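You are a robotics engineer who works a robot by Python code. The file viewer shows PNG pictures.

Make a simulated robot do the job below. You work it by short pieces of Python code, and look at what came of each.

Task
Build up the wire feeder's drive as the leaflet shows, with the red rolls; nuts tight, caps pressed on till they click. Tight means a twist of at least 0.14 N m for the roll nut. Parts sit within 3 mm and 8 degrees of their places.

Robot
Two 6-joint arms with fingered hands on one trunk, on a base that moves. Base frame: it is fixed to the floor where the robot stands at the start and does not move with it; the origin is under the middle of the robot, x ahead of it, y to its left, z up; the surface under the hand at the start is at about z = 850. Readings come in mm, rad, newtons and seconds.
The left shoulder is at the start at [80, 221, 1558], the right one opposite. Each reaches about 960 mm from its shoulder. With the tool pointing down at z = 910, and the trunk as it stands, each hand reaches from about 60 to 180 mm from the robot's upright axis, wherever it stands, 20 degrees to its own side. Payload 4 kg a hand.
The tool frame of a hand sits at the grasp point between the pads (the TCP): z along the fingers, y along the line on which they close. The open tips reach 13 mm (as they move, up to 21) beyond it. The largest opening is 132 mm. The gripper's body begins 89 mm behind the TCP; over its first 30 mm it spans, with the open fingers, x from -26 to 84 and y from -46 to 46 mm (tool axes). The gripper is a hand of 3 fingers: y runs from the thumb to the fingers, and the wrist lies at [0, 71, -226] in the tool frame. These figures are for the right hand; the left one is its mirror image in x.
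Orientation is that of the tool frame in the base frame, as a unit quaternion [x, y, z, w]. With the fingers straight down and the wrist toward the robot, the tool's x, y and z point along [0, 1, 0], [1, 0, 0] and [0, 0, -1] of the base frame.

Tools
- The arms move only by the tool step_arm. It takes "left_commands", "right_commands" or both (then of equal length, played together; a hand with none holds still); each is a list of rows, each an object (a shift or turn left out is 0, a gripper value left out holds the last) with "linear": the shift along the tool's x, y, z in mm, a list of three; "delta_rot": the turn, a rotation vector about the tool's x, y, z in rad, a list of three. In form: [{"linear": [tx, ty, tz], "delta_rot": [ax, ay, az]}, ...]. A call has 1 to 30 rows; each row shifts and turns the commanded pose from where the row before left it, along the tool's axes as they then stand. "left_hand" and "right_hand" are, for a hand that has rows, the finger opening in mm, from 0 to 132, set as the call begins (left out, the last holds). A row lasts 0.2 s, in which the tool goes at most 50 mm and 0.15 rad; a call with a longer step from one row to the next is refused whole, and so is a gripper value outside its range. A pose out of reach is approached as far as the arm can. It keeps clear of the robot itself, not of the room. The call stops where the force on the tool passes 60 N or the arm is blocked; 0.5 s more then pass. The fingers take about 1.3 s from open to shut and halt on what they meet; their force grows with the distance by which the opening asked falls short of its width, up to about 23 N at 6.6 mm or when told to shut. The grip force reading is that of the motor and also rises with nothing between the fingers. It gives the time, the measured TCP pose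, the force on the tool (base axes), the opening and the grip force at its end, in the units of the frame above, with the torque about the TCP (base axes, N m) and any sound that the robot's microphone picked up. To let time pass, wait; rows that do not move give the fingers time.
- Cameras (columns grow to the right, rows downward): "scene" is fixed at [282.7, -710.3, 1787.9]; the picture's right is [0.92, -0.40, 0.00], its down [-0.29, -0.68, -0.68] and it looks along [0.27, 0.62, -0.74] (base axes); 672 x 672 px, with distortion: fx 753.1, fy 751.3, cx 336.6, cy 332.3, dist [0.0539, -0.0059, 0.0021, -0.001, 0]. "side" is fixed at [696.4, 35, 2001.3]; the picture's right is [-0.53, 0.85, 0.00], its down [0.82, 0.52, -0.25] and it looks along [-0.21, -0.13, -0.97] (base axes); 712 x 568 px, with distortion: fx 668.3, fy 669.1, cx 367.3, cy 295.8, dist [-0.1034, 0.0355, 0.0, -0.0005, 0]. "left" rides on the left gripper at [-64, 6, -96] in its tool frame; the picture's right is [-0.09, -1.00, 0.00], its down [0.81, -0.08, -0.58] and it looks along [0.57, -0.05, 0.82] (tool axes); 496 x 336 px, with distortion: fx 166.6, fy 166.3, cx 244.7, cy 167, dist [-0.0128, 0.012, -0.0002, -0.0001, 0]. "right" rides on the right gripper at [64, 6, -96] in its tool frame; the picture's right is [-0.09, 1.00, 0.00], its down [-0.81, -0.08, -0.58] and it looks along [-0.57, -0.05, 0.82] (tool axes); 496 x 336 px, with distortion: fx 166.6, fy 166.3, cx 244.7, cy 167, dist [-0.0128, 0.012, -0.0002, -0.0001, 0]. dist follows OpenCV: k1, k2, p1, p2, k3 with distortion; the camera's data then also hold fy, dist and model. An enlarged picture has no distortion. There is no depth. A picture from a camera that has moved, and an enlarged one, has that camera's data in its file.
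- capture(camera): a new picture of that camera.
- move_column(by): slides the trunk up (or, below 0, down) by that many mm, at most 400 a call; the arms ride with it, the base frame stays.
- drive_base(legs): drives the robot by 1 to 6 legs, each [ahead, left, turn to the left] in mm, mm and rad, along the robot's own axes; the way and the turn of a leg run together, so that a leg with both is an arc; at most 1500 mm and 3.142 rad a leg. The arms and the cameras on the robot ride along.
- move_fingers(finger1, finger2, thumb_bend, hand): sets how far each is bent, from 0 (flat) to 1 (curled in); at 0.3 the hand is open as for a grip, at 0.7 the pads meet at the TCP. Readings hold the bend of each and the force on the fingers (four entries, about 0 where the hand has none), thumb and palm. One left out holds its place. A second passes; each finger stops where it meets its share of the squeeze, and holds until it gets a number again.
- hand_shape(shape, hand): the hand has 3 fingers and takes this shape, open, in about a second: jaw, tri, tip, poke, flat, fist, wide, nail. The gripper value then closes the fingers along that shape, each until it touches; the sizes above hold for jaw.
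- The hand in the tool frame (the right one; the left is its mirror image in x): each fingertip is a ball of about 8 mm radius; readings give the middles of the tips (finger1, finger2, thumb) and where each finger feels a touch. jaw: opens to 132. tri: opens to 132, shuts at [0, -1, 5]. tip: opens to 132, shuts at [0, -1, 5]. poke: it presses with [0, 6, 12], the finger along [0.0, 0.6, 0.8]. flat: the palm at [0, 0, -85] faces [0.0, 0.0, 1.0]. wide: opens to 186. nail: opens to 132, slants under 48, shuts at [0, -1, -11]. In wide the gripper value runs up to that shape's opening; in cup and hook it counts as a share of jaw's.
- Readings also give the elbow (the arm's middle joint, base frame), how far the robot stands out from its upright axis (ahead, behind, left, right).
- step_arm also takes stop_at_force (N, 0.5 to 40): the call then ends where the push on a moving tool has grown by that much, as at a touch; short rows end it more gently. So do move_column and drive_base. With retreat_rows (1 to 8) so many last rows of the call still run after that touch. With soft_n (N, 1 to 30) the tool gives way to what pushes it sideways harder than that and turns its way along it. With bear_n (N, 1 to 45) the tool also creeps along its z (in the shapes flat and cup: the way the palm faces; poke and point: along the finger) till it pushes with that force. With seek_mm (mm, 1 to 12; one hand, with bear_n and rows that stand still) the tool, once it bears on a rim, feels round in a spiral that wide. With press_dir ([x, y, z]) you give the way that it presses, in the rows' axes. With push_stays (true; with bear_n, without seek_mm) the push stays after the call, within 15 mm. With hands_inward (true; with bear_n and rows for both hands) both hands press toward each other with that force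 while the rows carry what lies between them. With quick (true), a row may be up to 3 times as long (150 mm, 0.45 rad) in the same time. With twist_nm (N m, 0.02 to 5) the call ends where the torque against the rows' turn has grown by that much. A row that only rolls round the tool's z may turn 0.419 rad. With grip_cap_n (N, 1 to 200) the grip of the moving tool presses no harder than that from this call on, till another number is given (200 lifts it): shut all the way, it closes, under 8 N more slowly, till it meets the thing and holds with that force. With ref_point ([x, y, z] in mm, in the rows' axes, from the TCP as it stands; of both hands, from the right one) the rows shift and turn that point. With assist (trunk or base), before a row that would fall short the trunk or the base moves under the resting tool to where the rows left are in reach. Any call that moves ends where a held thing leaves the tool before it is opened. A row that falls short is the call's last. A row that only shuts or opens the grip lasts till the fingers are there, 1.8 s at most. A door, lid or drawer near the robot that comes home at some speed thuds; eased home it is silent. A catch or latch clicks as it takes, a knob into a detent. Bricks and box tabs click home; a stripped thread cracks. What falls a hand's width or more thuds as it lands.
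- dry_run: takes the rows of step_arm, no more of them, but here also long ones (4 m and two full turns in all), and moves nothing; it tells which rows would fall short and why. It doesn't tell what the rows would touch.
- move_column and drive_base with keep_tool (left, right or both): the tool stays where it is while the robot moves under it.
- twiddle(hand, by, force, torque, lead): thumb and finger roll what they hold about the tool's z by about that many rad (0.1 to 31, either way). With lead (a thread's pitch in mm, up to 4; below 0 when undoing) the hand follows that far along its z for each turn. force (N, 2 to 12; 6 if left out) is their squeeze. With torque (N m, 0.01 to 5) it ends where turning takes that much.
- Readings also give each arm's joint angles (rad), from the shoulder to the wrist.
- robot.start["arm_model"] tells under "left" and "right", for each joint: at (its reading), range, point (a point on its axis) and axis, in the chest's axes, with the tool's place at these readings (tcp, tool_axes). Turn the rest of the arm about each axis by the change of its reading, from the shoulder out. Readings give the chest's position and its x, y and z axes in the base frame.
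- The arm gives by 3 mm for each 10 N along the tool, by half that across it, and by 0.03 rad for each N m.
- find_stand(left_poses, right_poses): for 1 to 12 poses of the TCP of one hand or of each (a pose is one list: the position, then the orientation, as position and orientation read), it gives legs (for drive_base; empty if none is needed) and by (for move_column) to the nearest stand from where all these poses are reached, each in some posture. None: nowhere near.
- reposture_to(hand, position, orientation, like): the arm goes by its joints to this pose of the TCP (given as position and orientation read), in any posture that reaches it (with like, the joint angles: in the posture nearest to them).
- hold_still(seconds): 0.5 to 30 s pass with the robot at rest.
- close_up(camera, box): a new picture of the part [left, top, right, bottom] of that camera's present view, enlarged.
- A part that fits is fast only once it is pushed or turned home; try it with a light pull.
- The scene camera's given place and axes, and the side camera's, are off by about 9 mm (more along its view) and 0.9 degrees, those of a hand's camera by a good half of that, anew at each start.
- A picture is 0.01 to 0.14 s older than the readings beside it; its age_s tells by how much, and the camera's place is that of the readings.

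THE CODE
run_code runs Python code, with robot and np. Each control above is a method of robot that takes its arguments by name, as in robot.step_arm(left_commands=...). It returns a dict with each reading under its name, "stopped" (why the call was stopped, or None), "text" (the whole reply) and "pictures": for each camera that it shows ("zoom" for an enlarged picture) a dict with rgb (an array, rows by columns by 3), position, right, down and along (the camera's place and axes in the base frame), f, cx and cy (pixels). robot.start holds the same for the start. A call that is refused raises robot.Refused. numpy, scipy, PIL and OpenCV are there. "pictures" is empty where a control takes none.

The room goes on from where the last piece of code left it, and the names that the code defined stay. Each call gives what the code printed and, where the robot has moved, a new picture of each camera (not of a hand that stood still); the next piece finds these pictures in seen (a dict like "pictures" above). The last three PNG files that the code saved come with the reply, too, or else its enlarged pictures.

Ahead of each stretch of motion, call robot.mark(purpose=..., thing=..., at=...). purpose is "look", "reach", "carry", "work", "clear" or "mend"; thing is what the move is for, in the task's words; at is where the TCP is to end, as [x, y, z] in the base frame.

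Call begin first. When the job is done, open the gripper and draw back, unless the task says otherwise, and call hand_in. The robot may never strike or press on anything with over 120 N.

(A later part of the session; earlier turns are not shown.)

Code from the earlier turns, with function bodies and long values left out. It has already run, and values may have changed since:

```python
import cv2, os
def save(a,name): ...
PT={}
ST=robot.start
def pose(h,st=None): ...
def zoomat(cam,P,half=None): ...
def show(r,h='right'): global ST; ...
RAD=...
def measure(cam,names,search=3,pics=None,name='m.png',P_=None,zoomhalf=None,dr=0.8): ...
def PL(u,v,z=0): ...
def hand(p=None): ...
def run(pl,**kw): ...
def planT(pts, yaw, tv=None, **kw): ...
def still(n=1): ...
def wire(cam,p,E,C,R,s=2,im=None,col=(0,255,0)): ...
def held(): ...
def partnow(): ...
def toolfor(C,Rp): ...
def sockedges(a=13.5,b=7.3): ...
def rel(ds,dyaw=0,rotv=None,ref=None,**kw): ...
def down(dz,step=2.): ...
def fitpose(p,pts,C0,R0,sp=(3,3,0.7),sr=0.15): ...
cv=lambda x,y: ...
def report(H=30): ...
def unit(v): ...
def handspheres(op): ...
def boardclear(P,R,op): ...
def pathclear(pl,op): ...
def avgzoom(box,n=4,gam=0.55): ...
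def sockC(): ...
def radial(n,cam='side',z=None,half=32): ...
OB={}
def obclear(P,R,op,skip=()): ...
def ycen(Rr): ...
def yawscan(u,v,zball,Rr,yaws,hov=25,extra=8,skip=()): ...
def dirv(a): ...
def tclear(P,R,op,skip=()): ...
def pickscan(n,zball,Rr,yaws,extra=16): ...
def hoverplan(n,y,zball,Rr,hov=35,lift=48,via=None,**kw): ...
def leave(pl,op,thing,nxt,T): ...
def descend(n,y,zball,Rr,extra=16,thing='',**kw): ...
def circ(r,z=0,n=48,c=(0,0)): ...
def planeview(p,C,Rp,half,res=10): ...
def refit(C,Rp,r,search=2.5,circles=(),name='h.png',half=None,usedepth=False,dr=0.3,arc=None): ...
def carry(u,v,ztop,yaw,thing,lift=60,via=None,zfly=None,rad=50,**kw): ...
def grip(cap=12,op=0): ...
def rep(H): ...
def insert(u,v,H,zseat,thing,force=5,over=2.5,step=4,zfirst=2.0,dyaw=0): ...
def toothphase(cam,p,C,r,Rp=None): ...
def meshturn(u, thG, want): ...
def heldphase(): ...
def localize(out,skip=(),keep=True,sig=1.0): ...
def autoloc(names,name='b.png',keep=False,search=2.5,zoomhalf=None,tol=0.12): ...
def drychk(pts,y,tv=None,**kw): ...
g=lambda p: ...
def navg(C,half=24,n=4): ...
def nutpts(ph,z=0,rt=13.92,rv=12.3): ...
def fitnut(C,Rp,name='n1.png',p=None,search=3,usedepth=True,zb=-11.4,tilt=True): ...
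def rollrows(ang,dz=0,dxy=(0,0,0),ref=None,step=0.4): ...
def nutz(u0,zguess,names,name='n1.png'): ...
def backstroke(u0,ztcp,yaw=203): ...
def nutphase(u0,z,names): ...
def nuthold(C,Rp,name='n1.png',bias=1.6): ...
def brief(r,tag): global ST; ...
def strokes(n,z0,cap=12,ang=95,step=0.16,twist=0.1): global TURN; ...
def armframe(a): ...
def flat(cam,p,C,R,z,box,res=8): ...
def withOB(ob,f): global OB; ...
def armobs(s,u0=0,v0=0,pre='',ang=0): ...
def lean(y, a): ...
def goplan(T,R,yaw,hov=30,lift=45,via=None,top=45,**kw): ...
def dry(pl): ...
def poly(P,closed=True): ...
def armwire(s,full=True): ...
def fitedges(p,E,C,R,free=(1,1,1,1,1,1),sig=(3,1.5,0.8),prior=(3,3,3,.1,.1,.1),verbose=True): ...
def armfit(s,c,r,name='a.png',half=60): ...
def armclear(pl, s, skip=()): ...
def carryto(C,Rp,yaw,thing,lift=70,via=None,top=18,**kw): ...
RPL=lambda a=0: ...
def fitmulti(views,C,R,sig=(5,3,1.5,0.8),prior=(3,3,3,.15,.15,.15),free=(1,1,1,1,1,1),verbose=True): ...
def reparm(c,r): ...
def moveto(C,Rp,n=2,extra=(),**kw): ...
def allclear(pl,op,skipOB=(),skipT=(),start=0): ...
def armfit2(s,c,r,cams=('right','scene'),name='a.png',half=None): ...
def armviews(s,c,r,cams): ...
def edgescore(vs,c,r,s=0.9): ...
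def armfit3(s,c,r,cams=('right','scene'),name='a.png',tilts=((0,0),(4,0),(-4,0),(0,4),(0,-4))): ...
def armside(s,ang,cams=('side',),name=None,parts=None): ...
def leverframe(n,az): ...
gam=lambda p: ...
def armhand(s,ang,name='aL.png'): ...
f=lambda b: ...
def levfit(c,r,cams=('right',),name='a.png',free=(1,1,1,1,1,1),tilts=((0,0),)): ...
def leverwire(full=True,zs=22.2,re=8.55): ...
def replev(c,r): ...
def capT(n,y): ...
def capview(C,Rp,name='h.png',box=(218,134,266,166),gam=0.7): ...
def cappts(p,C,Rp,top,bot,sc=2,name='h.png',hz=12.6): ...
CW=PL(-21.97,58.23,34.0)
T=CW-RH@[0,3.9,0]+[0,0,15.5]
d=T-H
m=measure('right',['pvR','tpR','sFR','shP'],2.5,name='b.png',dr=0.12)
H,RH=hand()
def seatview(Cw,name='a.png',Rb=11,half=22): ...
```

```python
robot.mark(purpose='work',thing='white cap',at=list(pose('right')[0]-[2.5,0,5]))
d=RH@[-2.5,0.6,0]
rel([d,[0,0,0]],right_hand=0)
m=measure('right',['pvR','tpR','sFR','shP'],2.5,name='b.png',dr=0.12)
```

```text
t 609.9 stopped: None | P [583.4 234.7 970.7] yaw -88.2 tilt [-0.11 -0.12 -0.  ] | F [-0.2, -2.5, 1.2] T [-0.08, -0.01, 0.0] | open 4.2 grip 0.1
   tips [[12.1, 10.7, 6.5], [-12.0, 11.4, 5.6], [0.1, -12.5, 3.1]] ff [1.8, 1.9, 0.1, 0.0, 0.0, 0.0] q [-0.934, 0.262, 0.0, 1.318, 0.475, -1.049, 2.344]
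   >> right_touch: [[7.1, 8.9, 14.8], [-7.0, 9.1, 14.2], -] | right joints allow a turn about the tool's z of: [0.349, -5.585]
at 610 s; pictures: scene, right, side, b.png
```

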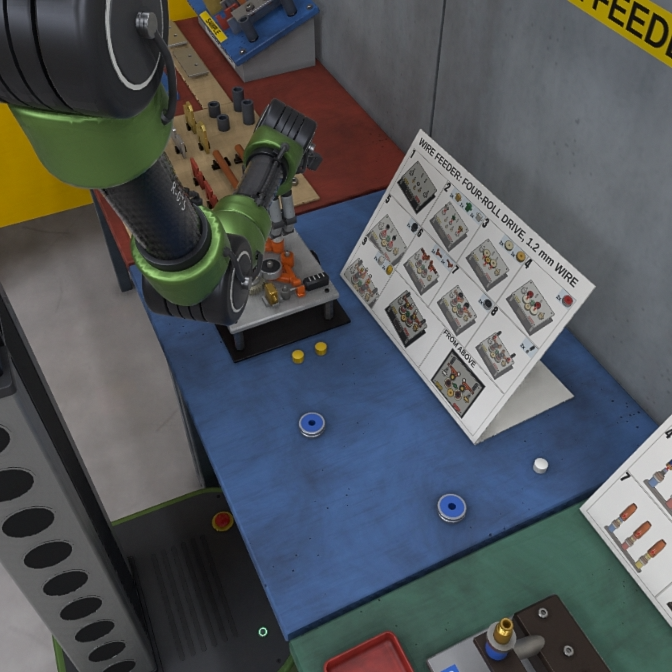

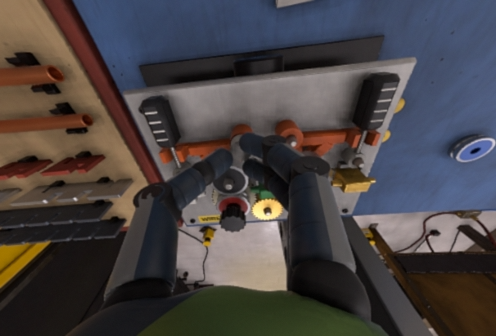

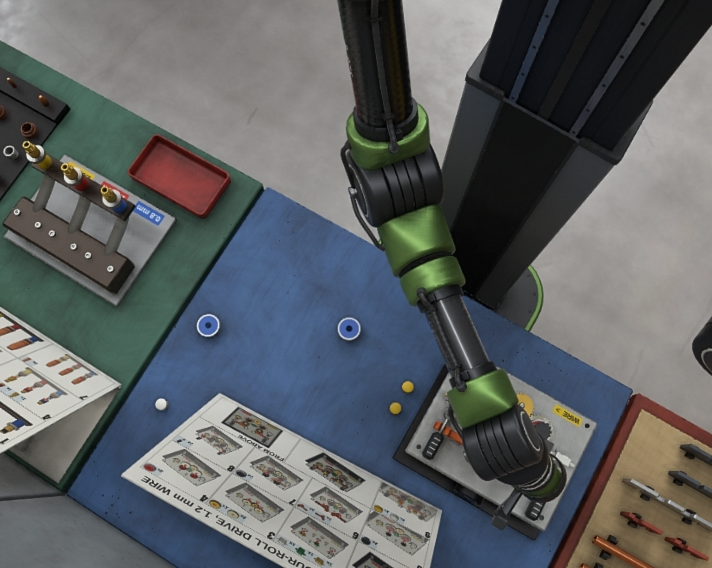

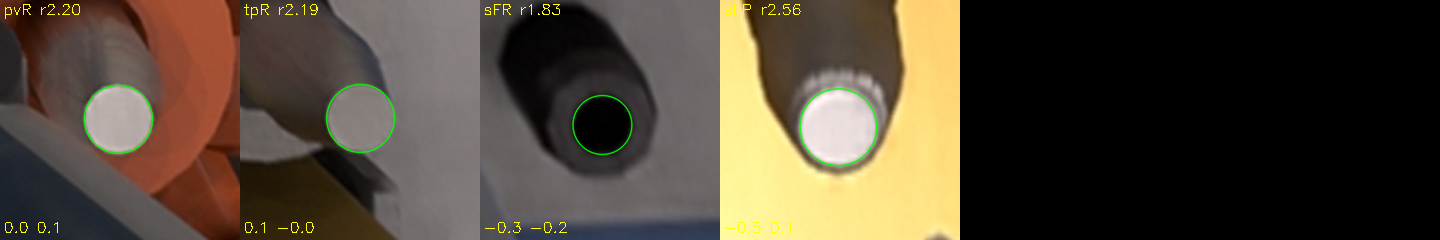

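```python
localize(m,keep=False);H,RH=hand();print(RH.T@(CW-H))
r_=rel(down(18,2),stop_at_force=25)
print([l for l in r_['text'].split('\n') if not l.startswith(('left_','right_','chest','stands','robot x','trunk'))])
```

```text
view [0.18 0.05 0.41 0.66 0.14 0.49] resid {'pvR': 0.0, 'tpR': 0.5, 'sFR': 0.2, 'shP': 0.5}
[ 0.3   3.51 15.11]
t 612.3 stopped: stopped in row 9 (right hand): the force on the tool changed by as much as was asked; the commanded pose now lies on the row's line, as far along as the tool got | P [584.1 229.5 963.7] yaw -88.3 tilt [-0.91 -0.13 -0.  ] | F [-0.1, -9.0, 2.9] T [-0.13, 0.01, 0.0] | open 0.9 grip 22.6
   tips [[12.5, 6.3, 4.5], [-11.5, 6.9, 3.7], [0.3, 4.1, -2.8]] ff [11.1, 13.1, 0.0, 0.0, 0.0, 0.1] q [-0.932, 0.262, 0.0, 1.302, 0.468, -1.047, 2.34]
   >> right_touch: [[6.6, 4.6, 7.1], [-7.6, 4.9, 8.1], -] | right joints allow a turn about the tool's z of: [0.349, -5.585] | heard: snap | stopped in row 9 (right hand): the force on the tool changed by as much as was asked; the commanded pose now lies on the row's line, as far along as the tool got
['clock: 612.3', "right joints allow a turn about the tool's z of: [0.349, -5.585]", 'heard: snap', "stopped in row 9 (right hand): the force on the tool changed by as much as was asked; the commanded pose now lies on the row's line, as far along as the tool got"]
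at 612 s; pictures: scene, right, side
```

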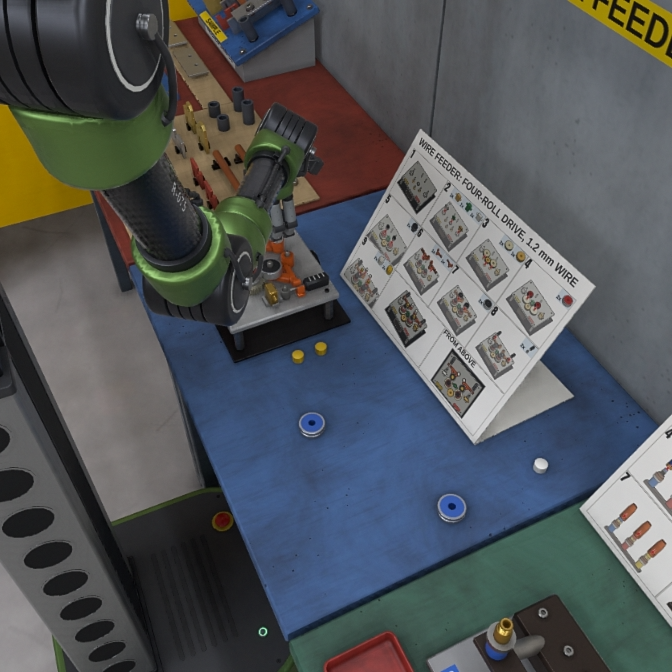

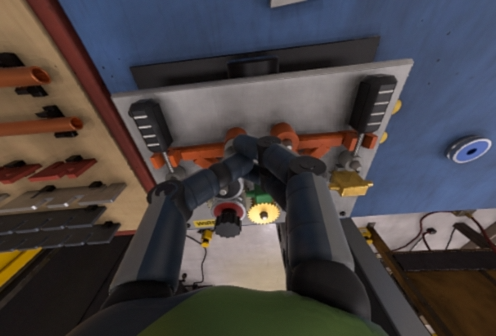

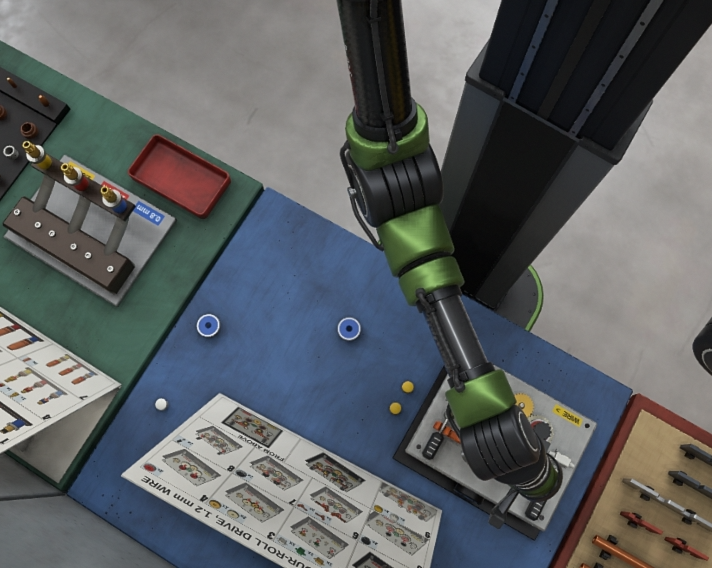

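```python
show(robot.step_arm(right_commands=still(1),right_hand=25))
m=measure('right',['tpR','sFR','shP'],2.5,name='b.png',dr=0.12);localize(m,keep=False)
H,RH=hand();print(RH.T@(CW-H));p2=seatview(CW)
```

```text
t 614.8 stopped: None | P [584.1 227.1 965.4] yaw -88.3 tilt [-0.92 -0.01 -0.  ] | F [0.1, 0.5, -1.1] T [0.0, 0.0, 0.0] | open 23.8 grip 0.1
   tips [[12.3, 20.1, 4.8], [-11.8, 20.4, 5.4], [0.2, -21.7, 4.5]] ff [0.1, 0.0, 0.0, 0.0, 0.1, 0.0] q [-0.93, 0.257, 0.0, 1.311, 0.469, -1.051, 2.34]
   >> right joints allow a turn about the tool's z of: [0.349, -5.585]
dropped sFR
view [ 0.46 -0.76 -0.05  1.06  0.56  0.2 ] resid {'tpR': 0.2, 'shP': 0.4}
[ 0.52 -2.69  9.11]
at 615 s; pictures: scene, right, side, b.png, a.png
```

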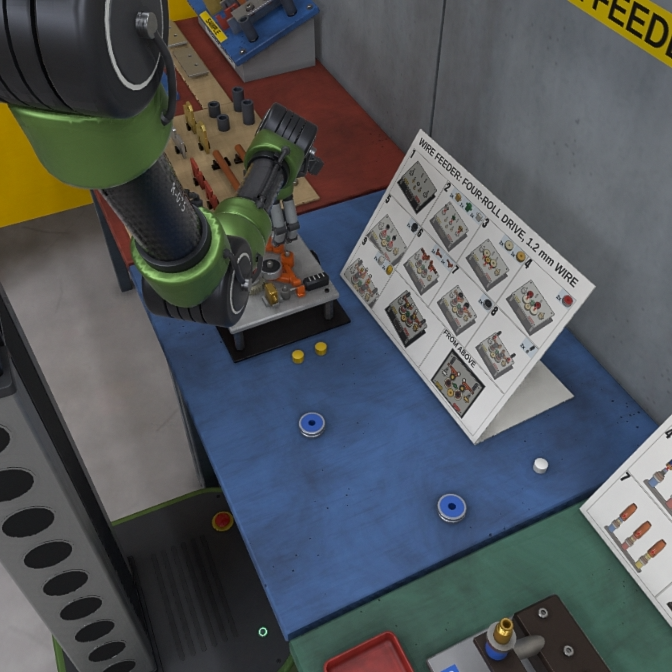

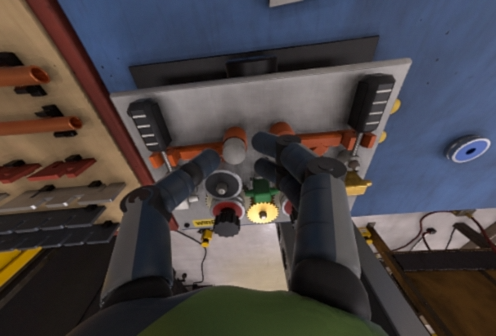

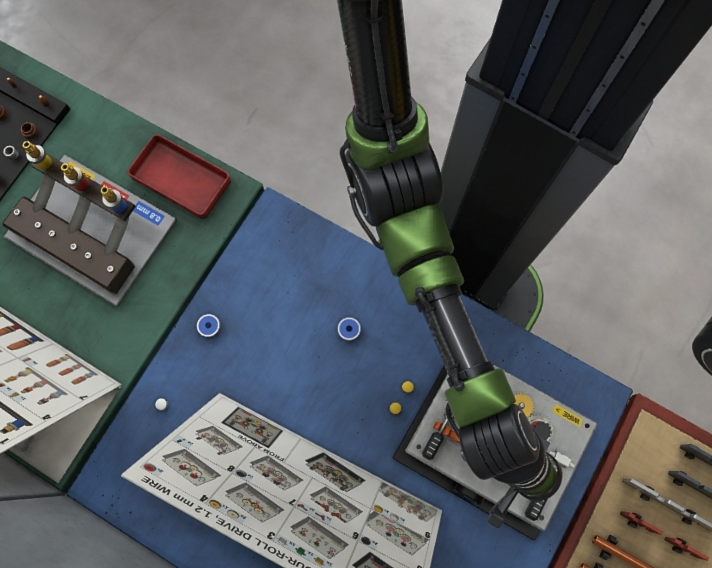

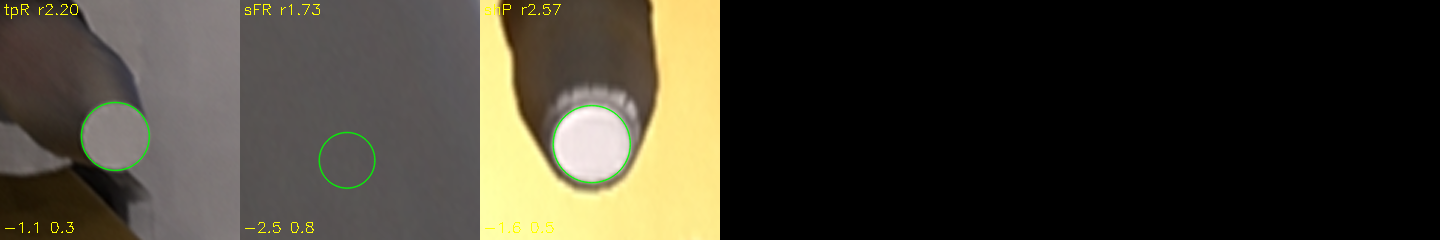

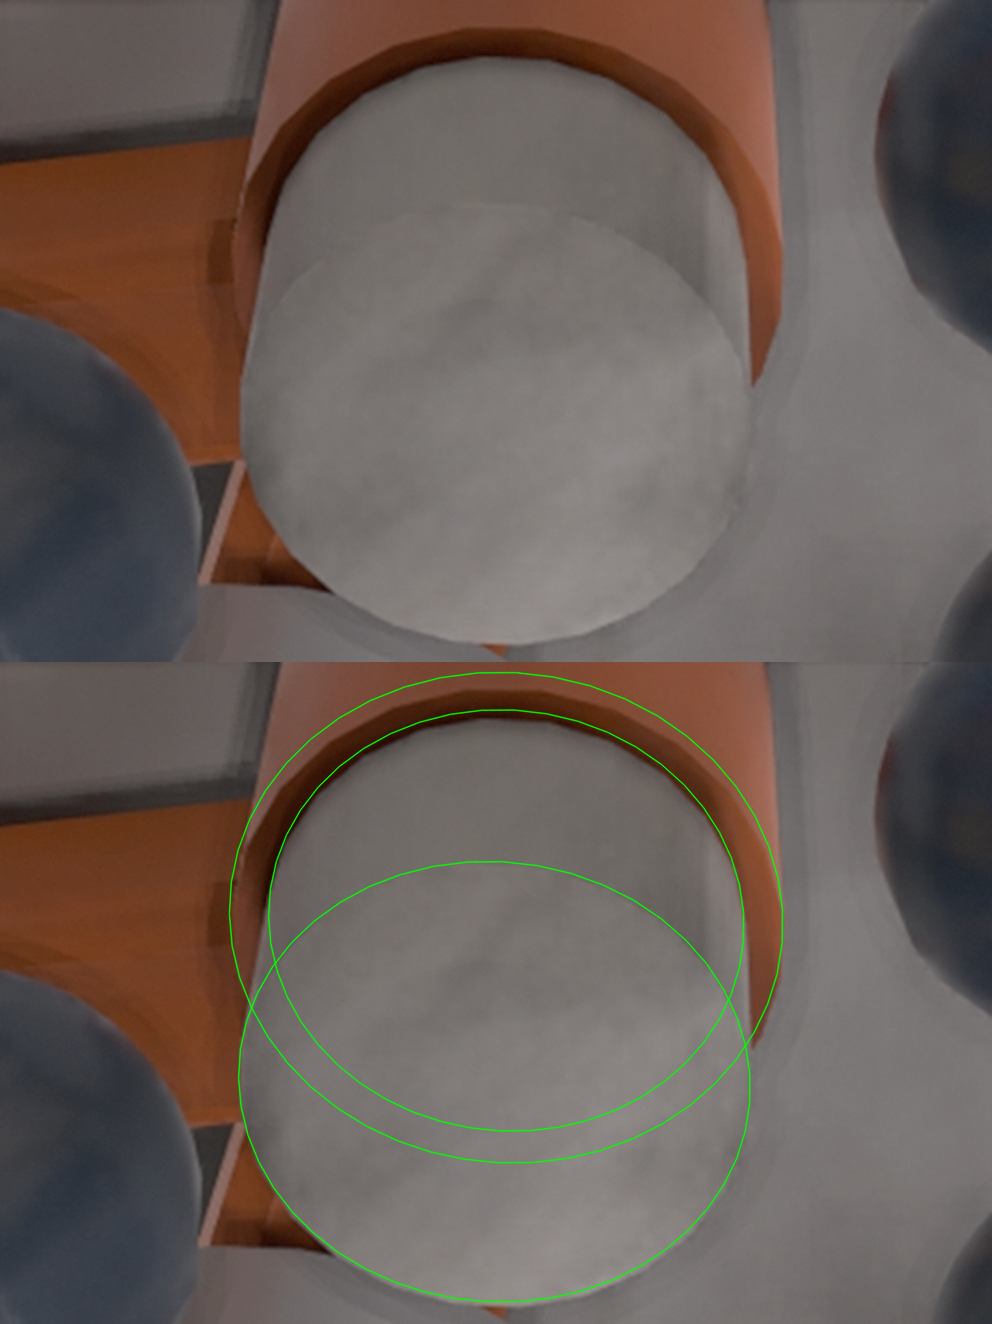

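```python
def pullcheck(Cw,thing,zt=0.8,yc=2.6):
    H,RH=hand();T=Cw-RH@[0,yc,zt];d=T-H
    robot.mark(purpose='work',thing=thing,at=list(pose('right')[0]+d))
    rel([[d[0],d[1],d[2]*0.3],[0,0,d[2]*0.7]])
    r0=grip(8)
    r1=rel(down(-4,1),stop_at_force=3)
    return r0,r1
r0,r1=pullcheck(CW,'white cap')
p=capview(CW,np.eye(3))
```

```text
t 615.7 stopped: None | P [585.2 237.8 954. ] yaw -88.2 tilt [0.11 0.   0.  ] | F [-0.7, 0.2, 0.7] T [0.01, -0.01, 0.01] | open 23.9 grip 0.2
   tips [[12.3, 20.1, 4.8], [-12.0, 20.3, 5.2], [-0.3, -22.4, 4.1]] ff [0.0, 0.2, 0.1, 0.1, 0.0, 0.1] q [-0.935, 0.276, 0.0, 1.251, 0.494, -1.0, 2.318]
   >> right joints allow a turn about the tool's z of: [0.349, -1.92]
t 617.0 stopped: None | P [584.1 238.2 953.5] yaw -88.2 tilt [0.11 0.12 0.  ] | F [0.4, 0.1, -0.8] T [0.01, 0.01, -0.02] | open 9.9 grip 5.0
   tips [[11.8, 17.9, 5.0], [-12.3, 18.7, 5.0], [-0.6, -7.9, 4.1]] ff [2.0, 2.0, 0.0, 0.0, 4.2, 0.0] q [-0.935, 0.276, 0.0, 1.25, 0.494, -0.998, 2.318]
   >> right_touch: [[8.2, 12.4, 5.0], [-6.1, 15.0, 4.5], [-0.5, -1.9, 2.5]] | right joints allow a turn about the tool's z of: [0.349, -1.92]
t 617.2 stopped: None | P [584.1 237.9 953.5] yaw -88.2 tilt [0.11 0.12 0.  ] | F [0.2, 1.0, 0.4] T [0.03, 0.01, -0.02] | open 9.8 grip 5.6
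   tips [[11.8, 17.9, 5.0], [-12.2, 18.2, 5.5], [0.0, -8.5, 3.9]] ff [2.2, 2.4, 0.0, 0.0, 4.8, 0.0] q [-0.935, 0.276, 0.0, 1.25, 0.494, -0.998, 2.318]
   >> right_touch: [[8.4, 12.5, 4.6], [-6.8, 13.4, 5.3], [-0.2, -1.3, 3.0]] | right joints allow a turn about the tool's z of: [0.349, -1.92]
t 617.5 stopped: None | P [584.1 238.  953.5] yaw -88.2 tilt [0.11 0.12 0.  ] | F [0.3, -0.1, 0.4] T [-0.01, 0.0, -0.04] | open 9.5 grip 5.7
   tips [[11.8, 17.9, 5.0], [-12.2, 18.2, 5.5], [0.0, -8.5, 3.9]] ff [2.2, 2.3, 0.1, 0.0, 4.6, 0.0] q [-0.935, 0.276, 0.0, 1.25, 0.494, -0.998, 2.318]
   >> right_touch: [[7.0, 12.8, 5.2], [-5.9, 14.2, 4.9], [0.0, -1.5, 3.5]] | right joints allow a turn about the tool's z of: [0.349, -1.92]
t 618.8 stopped: stopped in row 4 (right hand): the force on the tool changed by as much as was asked; the commanded pose now lies on the row's line, as far along as the tool got | P [583.8 238.2 954. ] yaw -88.2 tilt [0.11 0.   0.  ] | F [0.7, -1.2, 1.0] T [0.0, -0.02, 0.0] | open 9.4 grip 5.5
   tips [[11.8, 17.9, 5.0], [-12.2, 18.2, 5.5], [0.0, -8.5, 3.9]] ff [2.9, 2.7, 0.1, 0.0, 4.1, 0.0] q [-0.937, 0.276, 0.0, 1.251, 0.494, -0.998, 2.32]
   >> right_touch: [[8.3, 13.1, 5.2], [-6.6, 13.4, 4.3], [0.4, -2.3, 3.1]] | right joints allow a turn about the tool's z of: [0.349, -1.92] | stopped in row 4 (right hand): the force on the tool changed by as much as was asked; the commanded pose now lies on the row's line, as far along as the tool got
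at 619 s; pictures: scene, right, side, h.png
```

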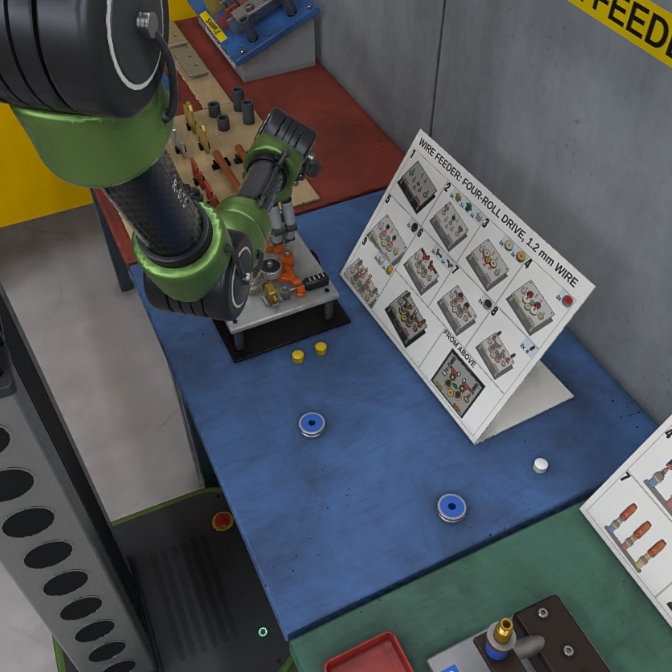

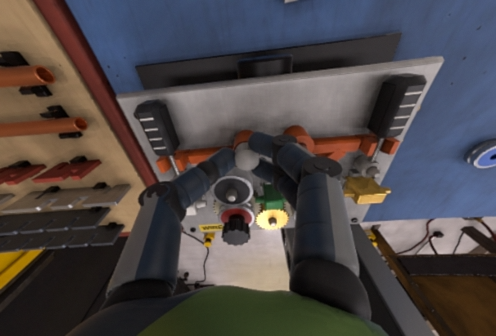

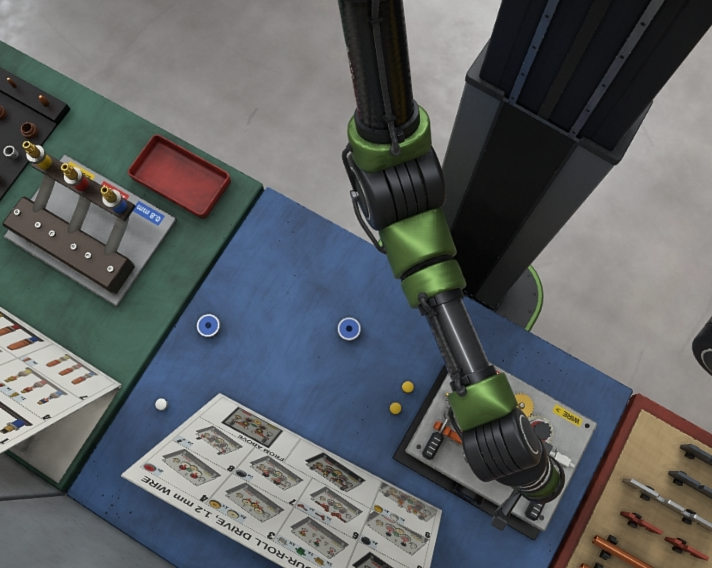

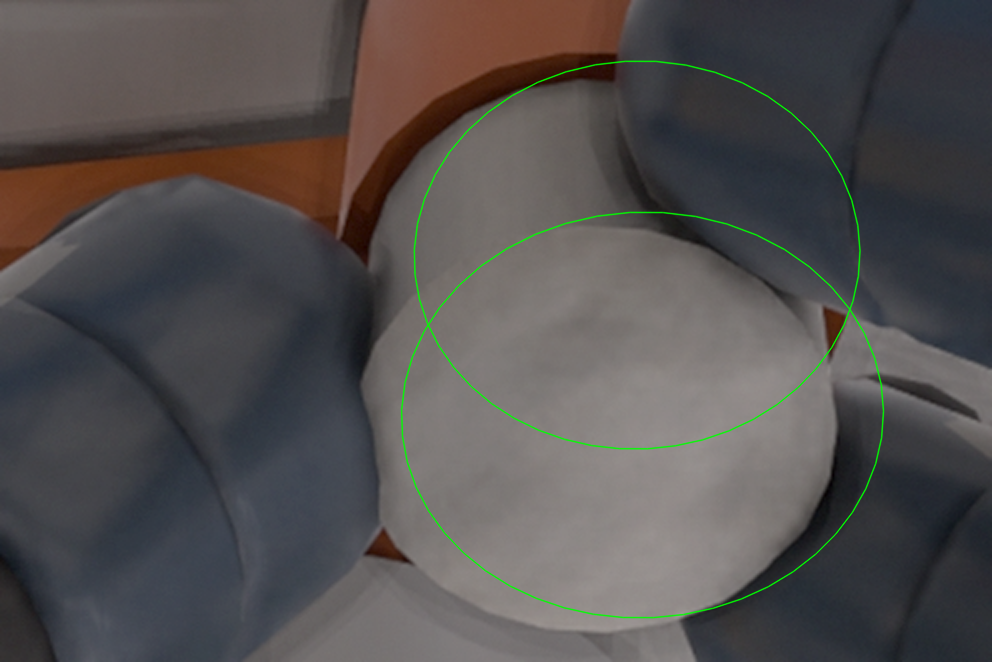

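```python
OB['wL']=('c',-21.95,58.2,9.45,21.4,34.0);PT['wcL']=CW.copy();RAD['wcL']=9.42
for y in (-50,-60,-75,-90,-105):
  for via in ([[590,60,990],[640,-250,945],[735,-305,925]],[[590,60,990],[650,-280,950]]):
    T,R=capT('wc2',y)
    pl=goplan(T,R,y,hov=26,lift=40,via=via,top=25,verbose=False)
    print(y,len(via),pl['worst'],round(pl['emax'],1),pathclear(pl,28),end=' ');allclear(pl,28,skipOB=('wL','pvL','L_boss'))
```

```text
-50 3 (np.float64(0.1), 5, 13) 2.5 (25.0, 34.1) clear: plate (9.2, 'L_bar') 0 table (17.5, 'wc2') 19 [9.2, 12.7, 15.8, 19.8, 24.0, 24.7, 28.2, 27.9, 29.8]
-50 2 (np.float64(0.1), 5, 13) 2.5 (20.6, 34.1) clear: plate (9.2, 'L_bar') 0 table (15.0, 'leaflet0') 16 [9.2, 12.7, 15.9, 20.0, 24.0, 24.6, 28.1, 28.1, 30.0]
-60 3 (np.float64(0.1), 5, 13) 0.0 (18.9, 36.0) clear: plate (9.2, 'L_bar') 0 table (17.5, 'wc2') 19 [9.2, 12.7, 15.7, 19.7, 24.0, 24.8, 28.2, 27.9, 29.6]
-60 2 (np.float64(0.1), 5, 13) 0.0 (18.9, 36.0) clear: plate (9.2, 'L_bar') 0 table (17.5, 'wc2') 19 [9.2, 12.7, 15.8, 19.8, 24.0, 24.7, 28.2, 27.9, 29.6]
-75 3 (np.float64(0.14), 5, 13) 0.0 (14.5, 33.6) clear: plate (9.2, 'L_bar') 0 table (12.7, 'leaflet0') 18 [9.2, 12.7, 15.7, 19.7, 24.0, 24.9, 28.3, 27.9, 29.2]
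-75 2 (np.float64(0.11), 5, 13) 0.0 (14.5, 33.6) clear: plate (9.2, 'L_bar') 0 table (12.6, 'leaflet0') 17 [9.2, 12.7, 15.8, 19.8, 24.0, 24.8, 28.3, 28.0, 29.2]
-90 3 (np.float64(0.26), 5, 13) 0.0 (14.6, 36.4) clear: plate (9.2, 'L_bar') 0 table (12.6, 'leaflet0') 17 [9.2, 12.7, 15.7, 19.7, 24.0, 24.9, 28.3, 28.0, 28.9]
-90 2 (np.float64(0.22), 5, 13) 0.0 (11.5, 36.4) clear: plate (9.2, 'L_bar') 0 table (10.2, 'leaflet0') 17 [9.2, 12.7, 15.8, 19.8, 24.0, 24.9, 28.3, 28.0, 28.9]
-105 3 (np.float64(0.38), 5, 13) 0.0 (19.0, 36.7) clear: plate (9.2, 'L_bar') 0 table (15.8, 'leaflet0') 16 [9.2, 12.7, 15.7, 19.8, 24.0, 24.8, 28.3, 28.0, 28.6]
-105 2 (np.float64(0.35), 5, 13) 0.0 (15.9, 36.7) clear: plate (9.2, 'L_bar') 0 table (10.8, 'leaflet0') 16 [9.2, 12.7, 15.8, 19.8, 24.0, 24.8, 28.3, 28.1, 28.6]
at 619 s; pictures: none, as the robot has not moved
```

```python
y=-60;T,R=capT('wc2',y)
pl=goplan(T,R,y,hov=26,lift=40,via=[[590,60,990],[640,-250,945],[735,-305,925]],top=25);dry(pl)
leave(pl,28,'white cap','white cap',T)
m=measure('right',['wc2','blue2','blue1'],4,name='b.png',dr=0.2)
```

```text
plan right: 19 rows, L 701, tilt max 5 deg, worst margin (np.float64(0.1), 5, 13), ik err 0.0, q end [ 0.27  0.67  0.    0.39  0.47 -1.6   0.66]
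19 every row is in reach
t 620.2 stopped: None | P [583.5 239.2 954.9] yaw -88.2 tilt [0.11 0.12 0.  ] | F [-0.3, 0.0, -1.2] T [-0.01, 0.02, 0.02] | open 27.9 grip 0.0
   tips [[11.6, 22.6, 4.7], [-12.0, 23.6, 4.9], [0.3, -23.0, 3.5]] ff [0.0, 0.1, 0.0, 0.0, 0.1, 0.0] q [-0.935, 0.278, 0.0, 1.25, 0.494, -1.0, 2.318]
   >> right joints allow a turn about the tool's z of: [0.349, -1.92]
t 624.7 stopped: None | P [ 790.9 -298.6  890.6] yaw -59.9 tilt [-0.03  0.11  0.  ] | F [0.5, 0.7, -0.1] T [-0.03, 0.0, -0.01] | open 27.7 grip 0.1
   tips [[11.6, 22.6, 4.7], [-11.4, 22.3, 4.3], [0.3, -23.0, 3.5]] ff [0.1, 0.0, 0.0, 0.1, 0.1, 0.0] q [0.26, 0.625, 0.0, 0.489, 0.473, -1.641, 0.689]
   >> right joints allow a turn about the tool's z of: [2.094, -0.175]
at 625 s; pictures: scene, right, side, b.png
```

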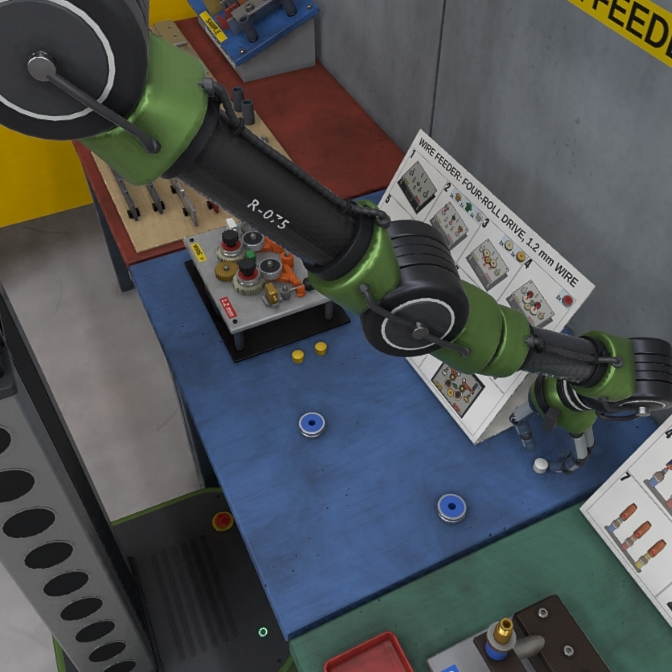

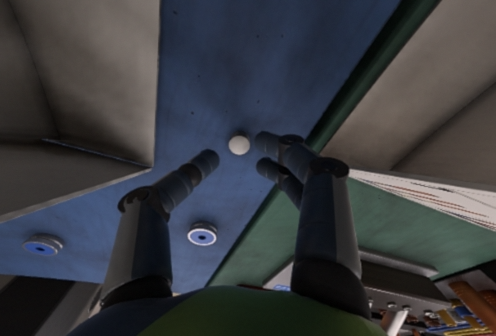

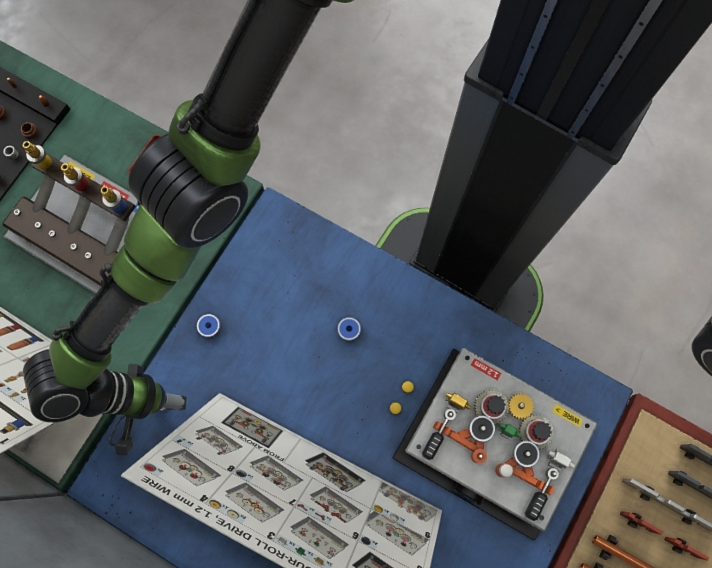

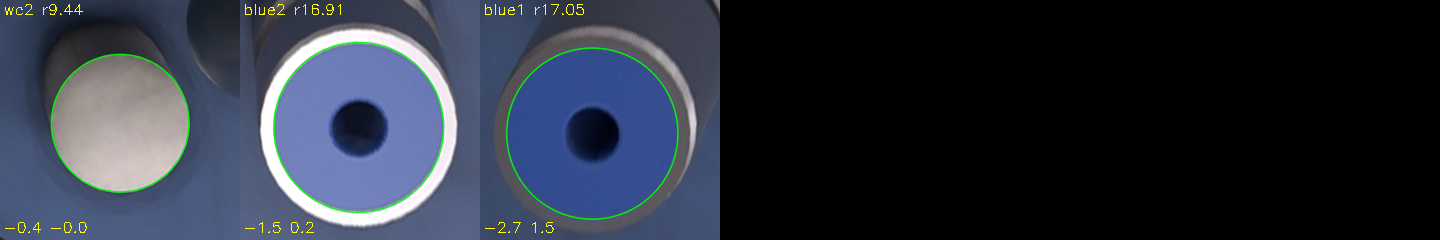

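```python
localize(m,keep=False)
def godown(n,y,dz=-0.5):
    T,R=capT(n,y);T=T+[0,0,dz];print(hand()[0],T)
    robot.mark(purpose='reach',thing=('white cap' if n[0]=='w' else 'yellow cap'),at=list(T))
    run(planT([T+[0,0,13],T],y,d1=12,v=14))
godown('wc2',-60)
m=measure('right',['wc2','blue2','blue1'],4,name='b.png',dr=0.2)
localize(m,keep=False);H,RH=hand();print(H,RH.T@(PT['wc2']-H))
```

```text
view [ 0.04 -0.3   0.39  0.85  1.01  0.01] resid {'wc2': 0.4, 'blue2': 1.0, 'blue1': 0.3}
[ 788.15 -297.81  891.28] [ 786.5  -297.04  865.33]
plan right: 3 rows, L 26, tilt max 0 deg, worst margin (np.float64(0.18), 3, 2), ik err 11.1, q end [ 0.26  0.73  0.    0.21  0.48 -1.47  0.61]
Traceback (most recent call last):
  File "code212", line 6, in <module>
    godown('wc2',-60)
    ~~~~~~^^^^^^^^^^^
  File "code212", line 5, in godown
    run(planT([T+[0,0,13],T],y,d1=12,v=14))
    ~~~^^^^^^^^^^^^^^^^^^^^^^^^^^^^^^^^^^^^
  File "code22", line 26, in run
    if 'short' in t: raise Exception(t)
                     ^^^^^^^^^^^^^^^^^^
Exception: right hand would fall short: row 2, 3 (row 2: the arm is stretched; short by 7.0 mm and 0.0 rad; the last pose is in reach with the trunk moved by -100.0 mm; with assist the robot looks for a place from which the rows are in reach)
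at 625 s; pictures: scene, side
```

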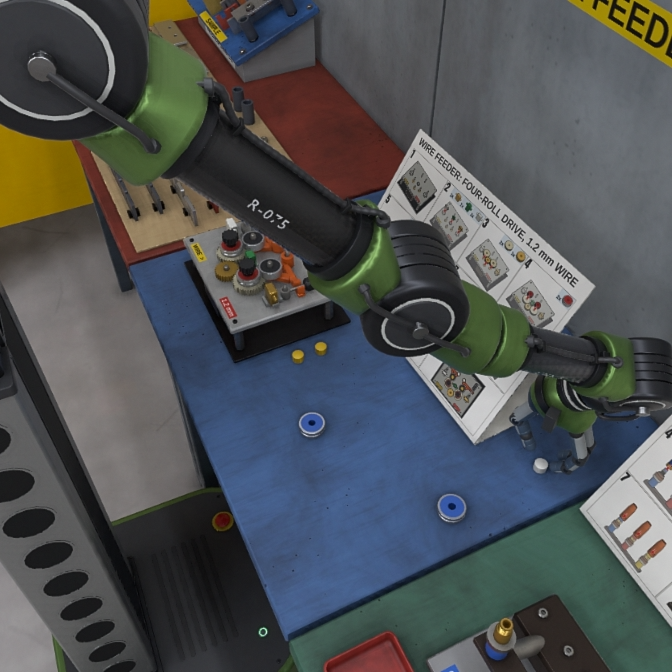

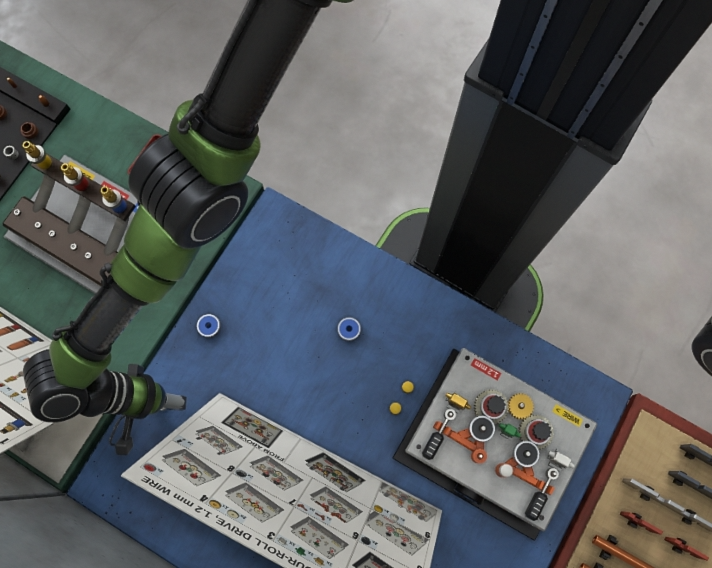

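```python
for y in (-70,-75,-80,-85,-90):
    T,R=capT('wc2',y);T=T+[0,0,-0.5]
    pl=planT([T+[0,0,13],T],y,d1=8,v=10)
    dry(pl);print(y,pathclear(pl,28));allclear(pl,28)
```

```text
plan right: 3 rows, L 26, tilt max 0 deg, worst margin (np.float64(0.18), 3, 2), ik err 5.7, q end [ 0.28  0.72  0.    0.21  0.56 -1.41  0.72]
3 right hand would fall short: row 3 (row 3: the arm is stretched; short by 3.0 mm and 0.0 rad; the last pose is in reach with the trunk moved by -100.0 mm; with assist the robot looks for a place from which the rows are in reach)
-70 (17.0, 29.6)
clear: plate (99, '') 0 table (4.8, 'wc2') 2 [99, 99, 99, 99, 99, 99, 99, 99, 99]
plan right: 3 rows, L 26, tilt max 0 deg, worst margin (np.float64(0.18), 3, 2), ik err 2.6, q end [ 0.28  0.72  0.    0.21  0.6  -1.37  0.77]
3 every row is in reach
-75 (16.7, 28.3)
clear: plate (99, '') 0 table (4.8, 'wc2') 2 [99, 99, 99, 99, 99, 99, 99, 99, 99]
plan right: 4 rows, L 26, tilt max 0 deg, worst margin (np.float64(0.26), 3, 3), ik err 0.0, q end [ 0.29  0.67  0.    0.3   0.63 -1.37  0.85]
4 every row is in reach
-80 (16.7, 27.7)
clear: plate (99, '') 0 table (4.8, 'wc2') 3 [99, 99, 99, 99, 99, 99, 99, 99, 99]
plan right: 5 rows, L 26, tilt max 0 deg, worst margin (np.float64(0.38), 3, 0), ik err 0.0, q end [ 0.29  0.6   0.    0.44  0.65 -1.39  0.95]
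5 every row is in reach
-85 (16.8, 27.8)
clear: plate (99, '') 0 table (4.8, 'wc2') 4 [99, 99, 99, 99, 99, 99, 99, 99, 99]
plan right: 5 rows, L 26, tilt max 0 deg, worst margin (np.float64(0.4), 3, 0), ik err 0.0, q end [ 0.3   0.55  0.    0.52  0.68 -1.37  1.03]
5 every row is in reach
-90 (16.6, 28.5)
clear: plate (99, '') 0 table (4.8, 'wc2') 4 [99, 99, 99, 99, 99, 99, 99, 99, 99]
at 625 s; pictures: scene, side
```

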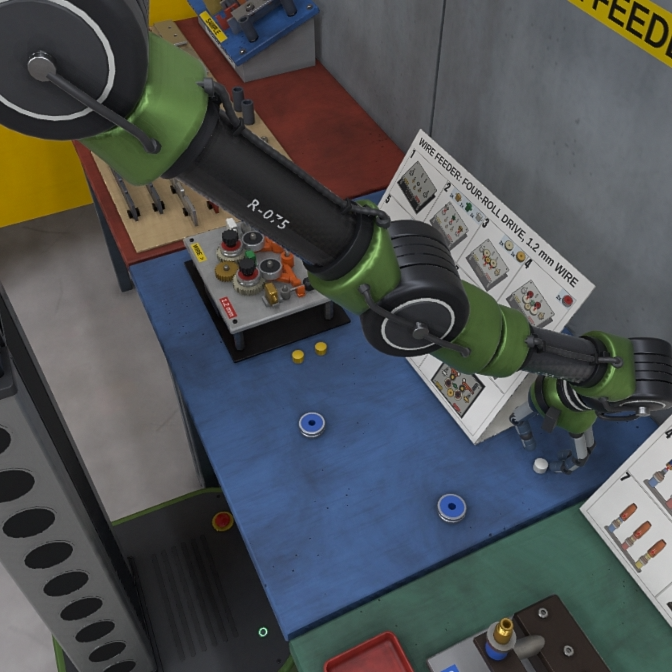

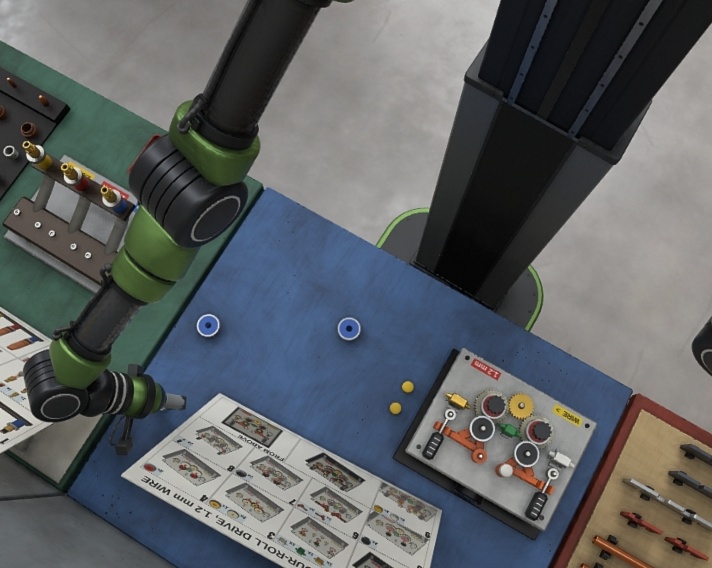

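```python
y=-86;T,R=capT('wc2',y);T=T+[0,0,-0.5]
robot.mark(purpose='reach',thing='white cap',at=list(T))
run(planT([T+[0,0,13],T],y,d1=8,v=10))
m=measure('right',['wc2','blue2'],4,name='b.png',dr=0.2)
localize(m,keep=False);H,RH=hand();print(H,RH.T@(PT['wc2']-H))
```

```text
plan right: 5 rows, L 26, tilt max 0 deg, worst margin (np.float64(0.38), 3, 0), ik err 0.0, q end [ 0.29  0.59  0.    0.46  0.66 -1.39  0.97]
t 626.3 stopped: None | P [ 789.9 -296.   864.5] yaw -85.6 tilt [0. 0. 0.] | F [-0.2, -0.2, 2.1] T [0.0, -0.02, 0.02] | open 27.8 grip 0.1
   tips [[11.6, 22.6, 4.7], [-11.4, 22.3, 4.3], [0.3, -23.0, 3.5]] ff [0.9, 0.5, 0.1, 0.0, 0.9, 0.0] q [0.288, 0.562, 0.0, 0.511, 0.656, -1.405, 0.983]
   >> right_touch: [[10.8, 21.4, 14.0], [-11.7, 20.5, 14.6], [0.0, -24.6, 15.1]] | right joints allow a turn about the tool's z of: [1.745, -0.175]
view [-0.51  0.39  0.25  0.21  0.5  -1.8 ] resid {'wc2': 0.6, 'blue2': 0.9}
[ 789.1  -295.09  865.47] [-1.69  3.94  0.95]
at 626 s; pictures: scene, right, side, b.png
```

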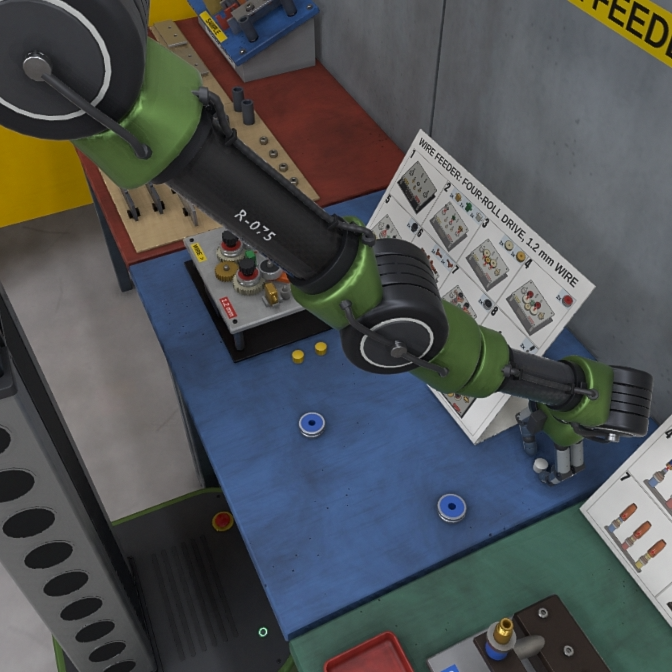

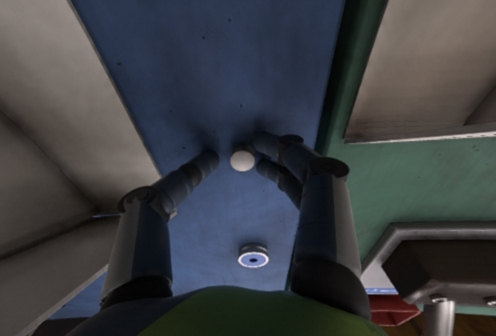

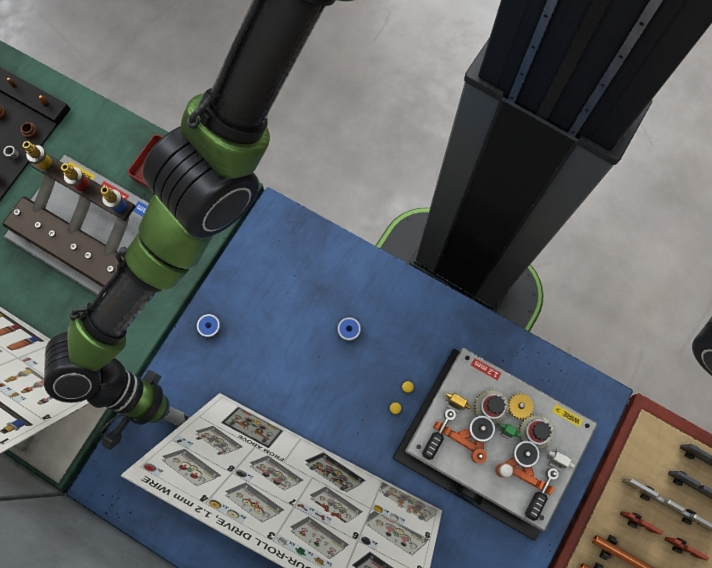

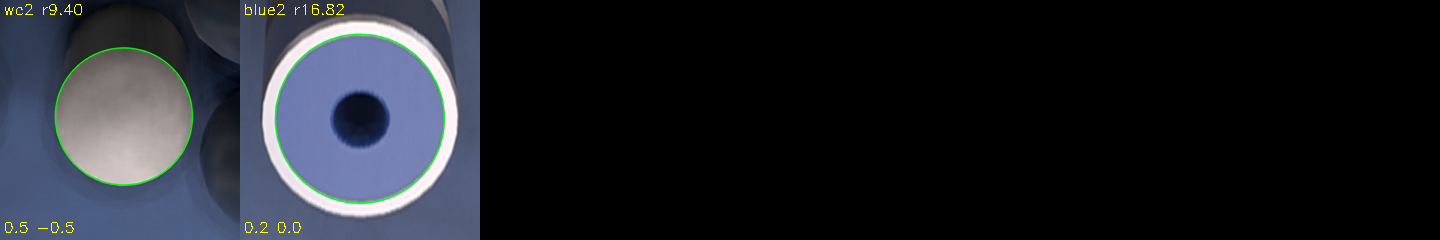

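```python
rel([RH@[-1.4,1.0,0]]+[[0,0,0]]*4,right_hand=0,grip_cap_n=14)
if ST['right_grip_force']<11: show(robot.step_arm(right_commands=still(2)))
C=refit(PT['wc2'].copy(),np.eye(3),9.45,search=3,circles=[(9.45,-12.6)],name='h.png',half=25,dr=0.15)
H,RH=hand();print(C,RH.T@(C-H))
```

```text
t 627.9 stopped: None | P [ 790.7 -297.2  865.1] yaw -85.6 tilt [-0.12  0.11  0.  ] | F [0.9, 0.2, 0.9] T [-0.03, 0.03, 0.01] | open 10.7 grip 13.7
   tips [[12.4, 10.3, 4.4], [-11.9, 12.7, 4.9], [0.2, -11.4, 3.5]] ff [6.4, 9.4, 0.0, 0.0, 12.3, 0.0] q [0.291, 0.559, 0.0, 0.518, 0.654, -1.41, 0.981]
   >> right_touch: [[6.1, 7.7, 4.8], [-7.4, 9.8, 6.1], [0.8, -6.4, 3.0]] | right joints allow a turn about the tool's z of: [1.745, -0.175]
held: shift -0.62 -0.99  r 9.39 (9.45)
[ 787.1  -300.14  864.52] [-1.04  3.01  0.91]
at 628 s; pictures: scene, right, side, h.png
```

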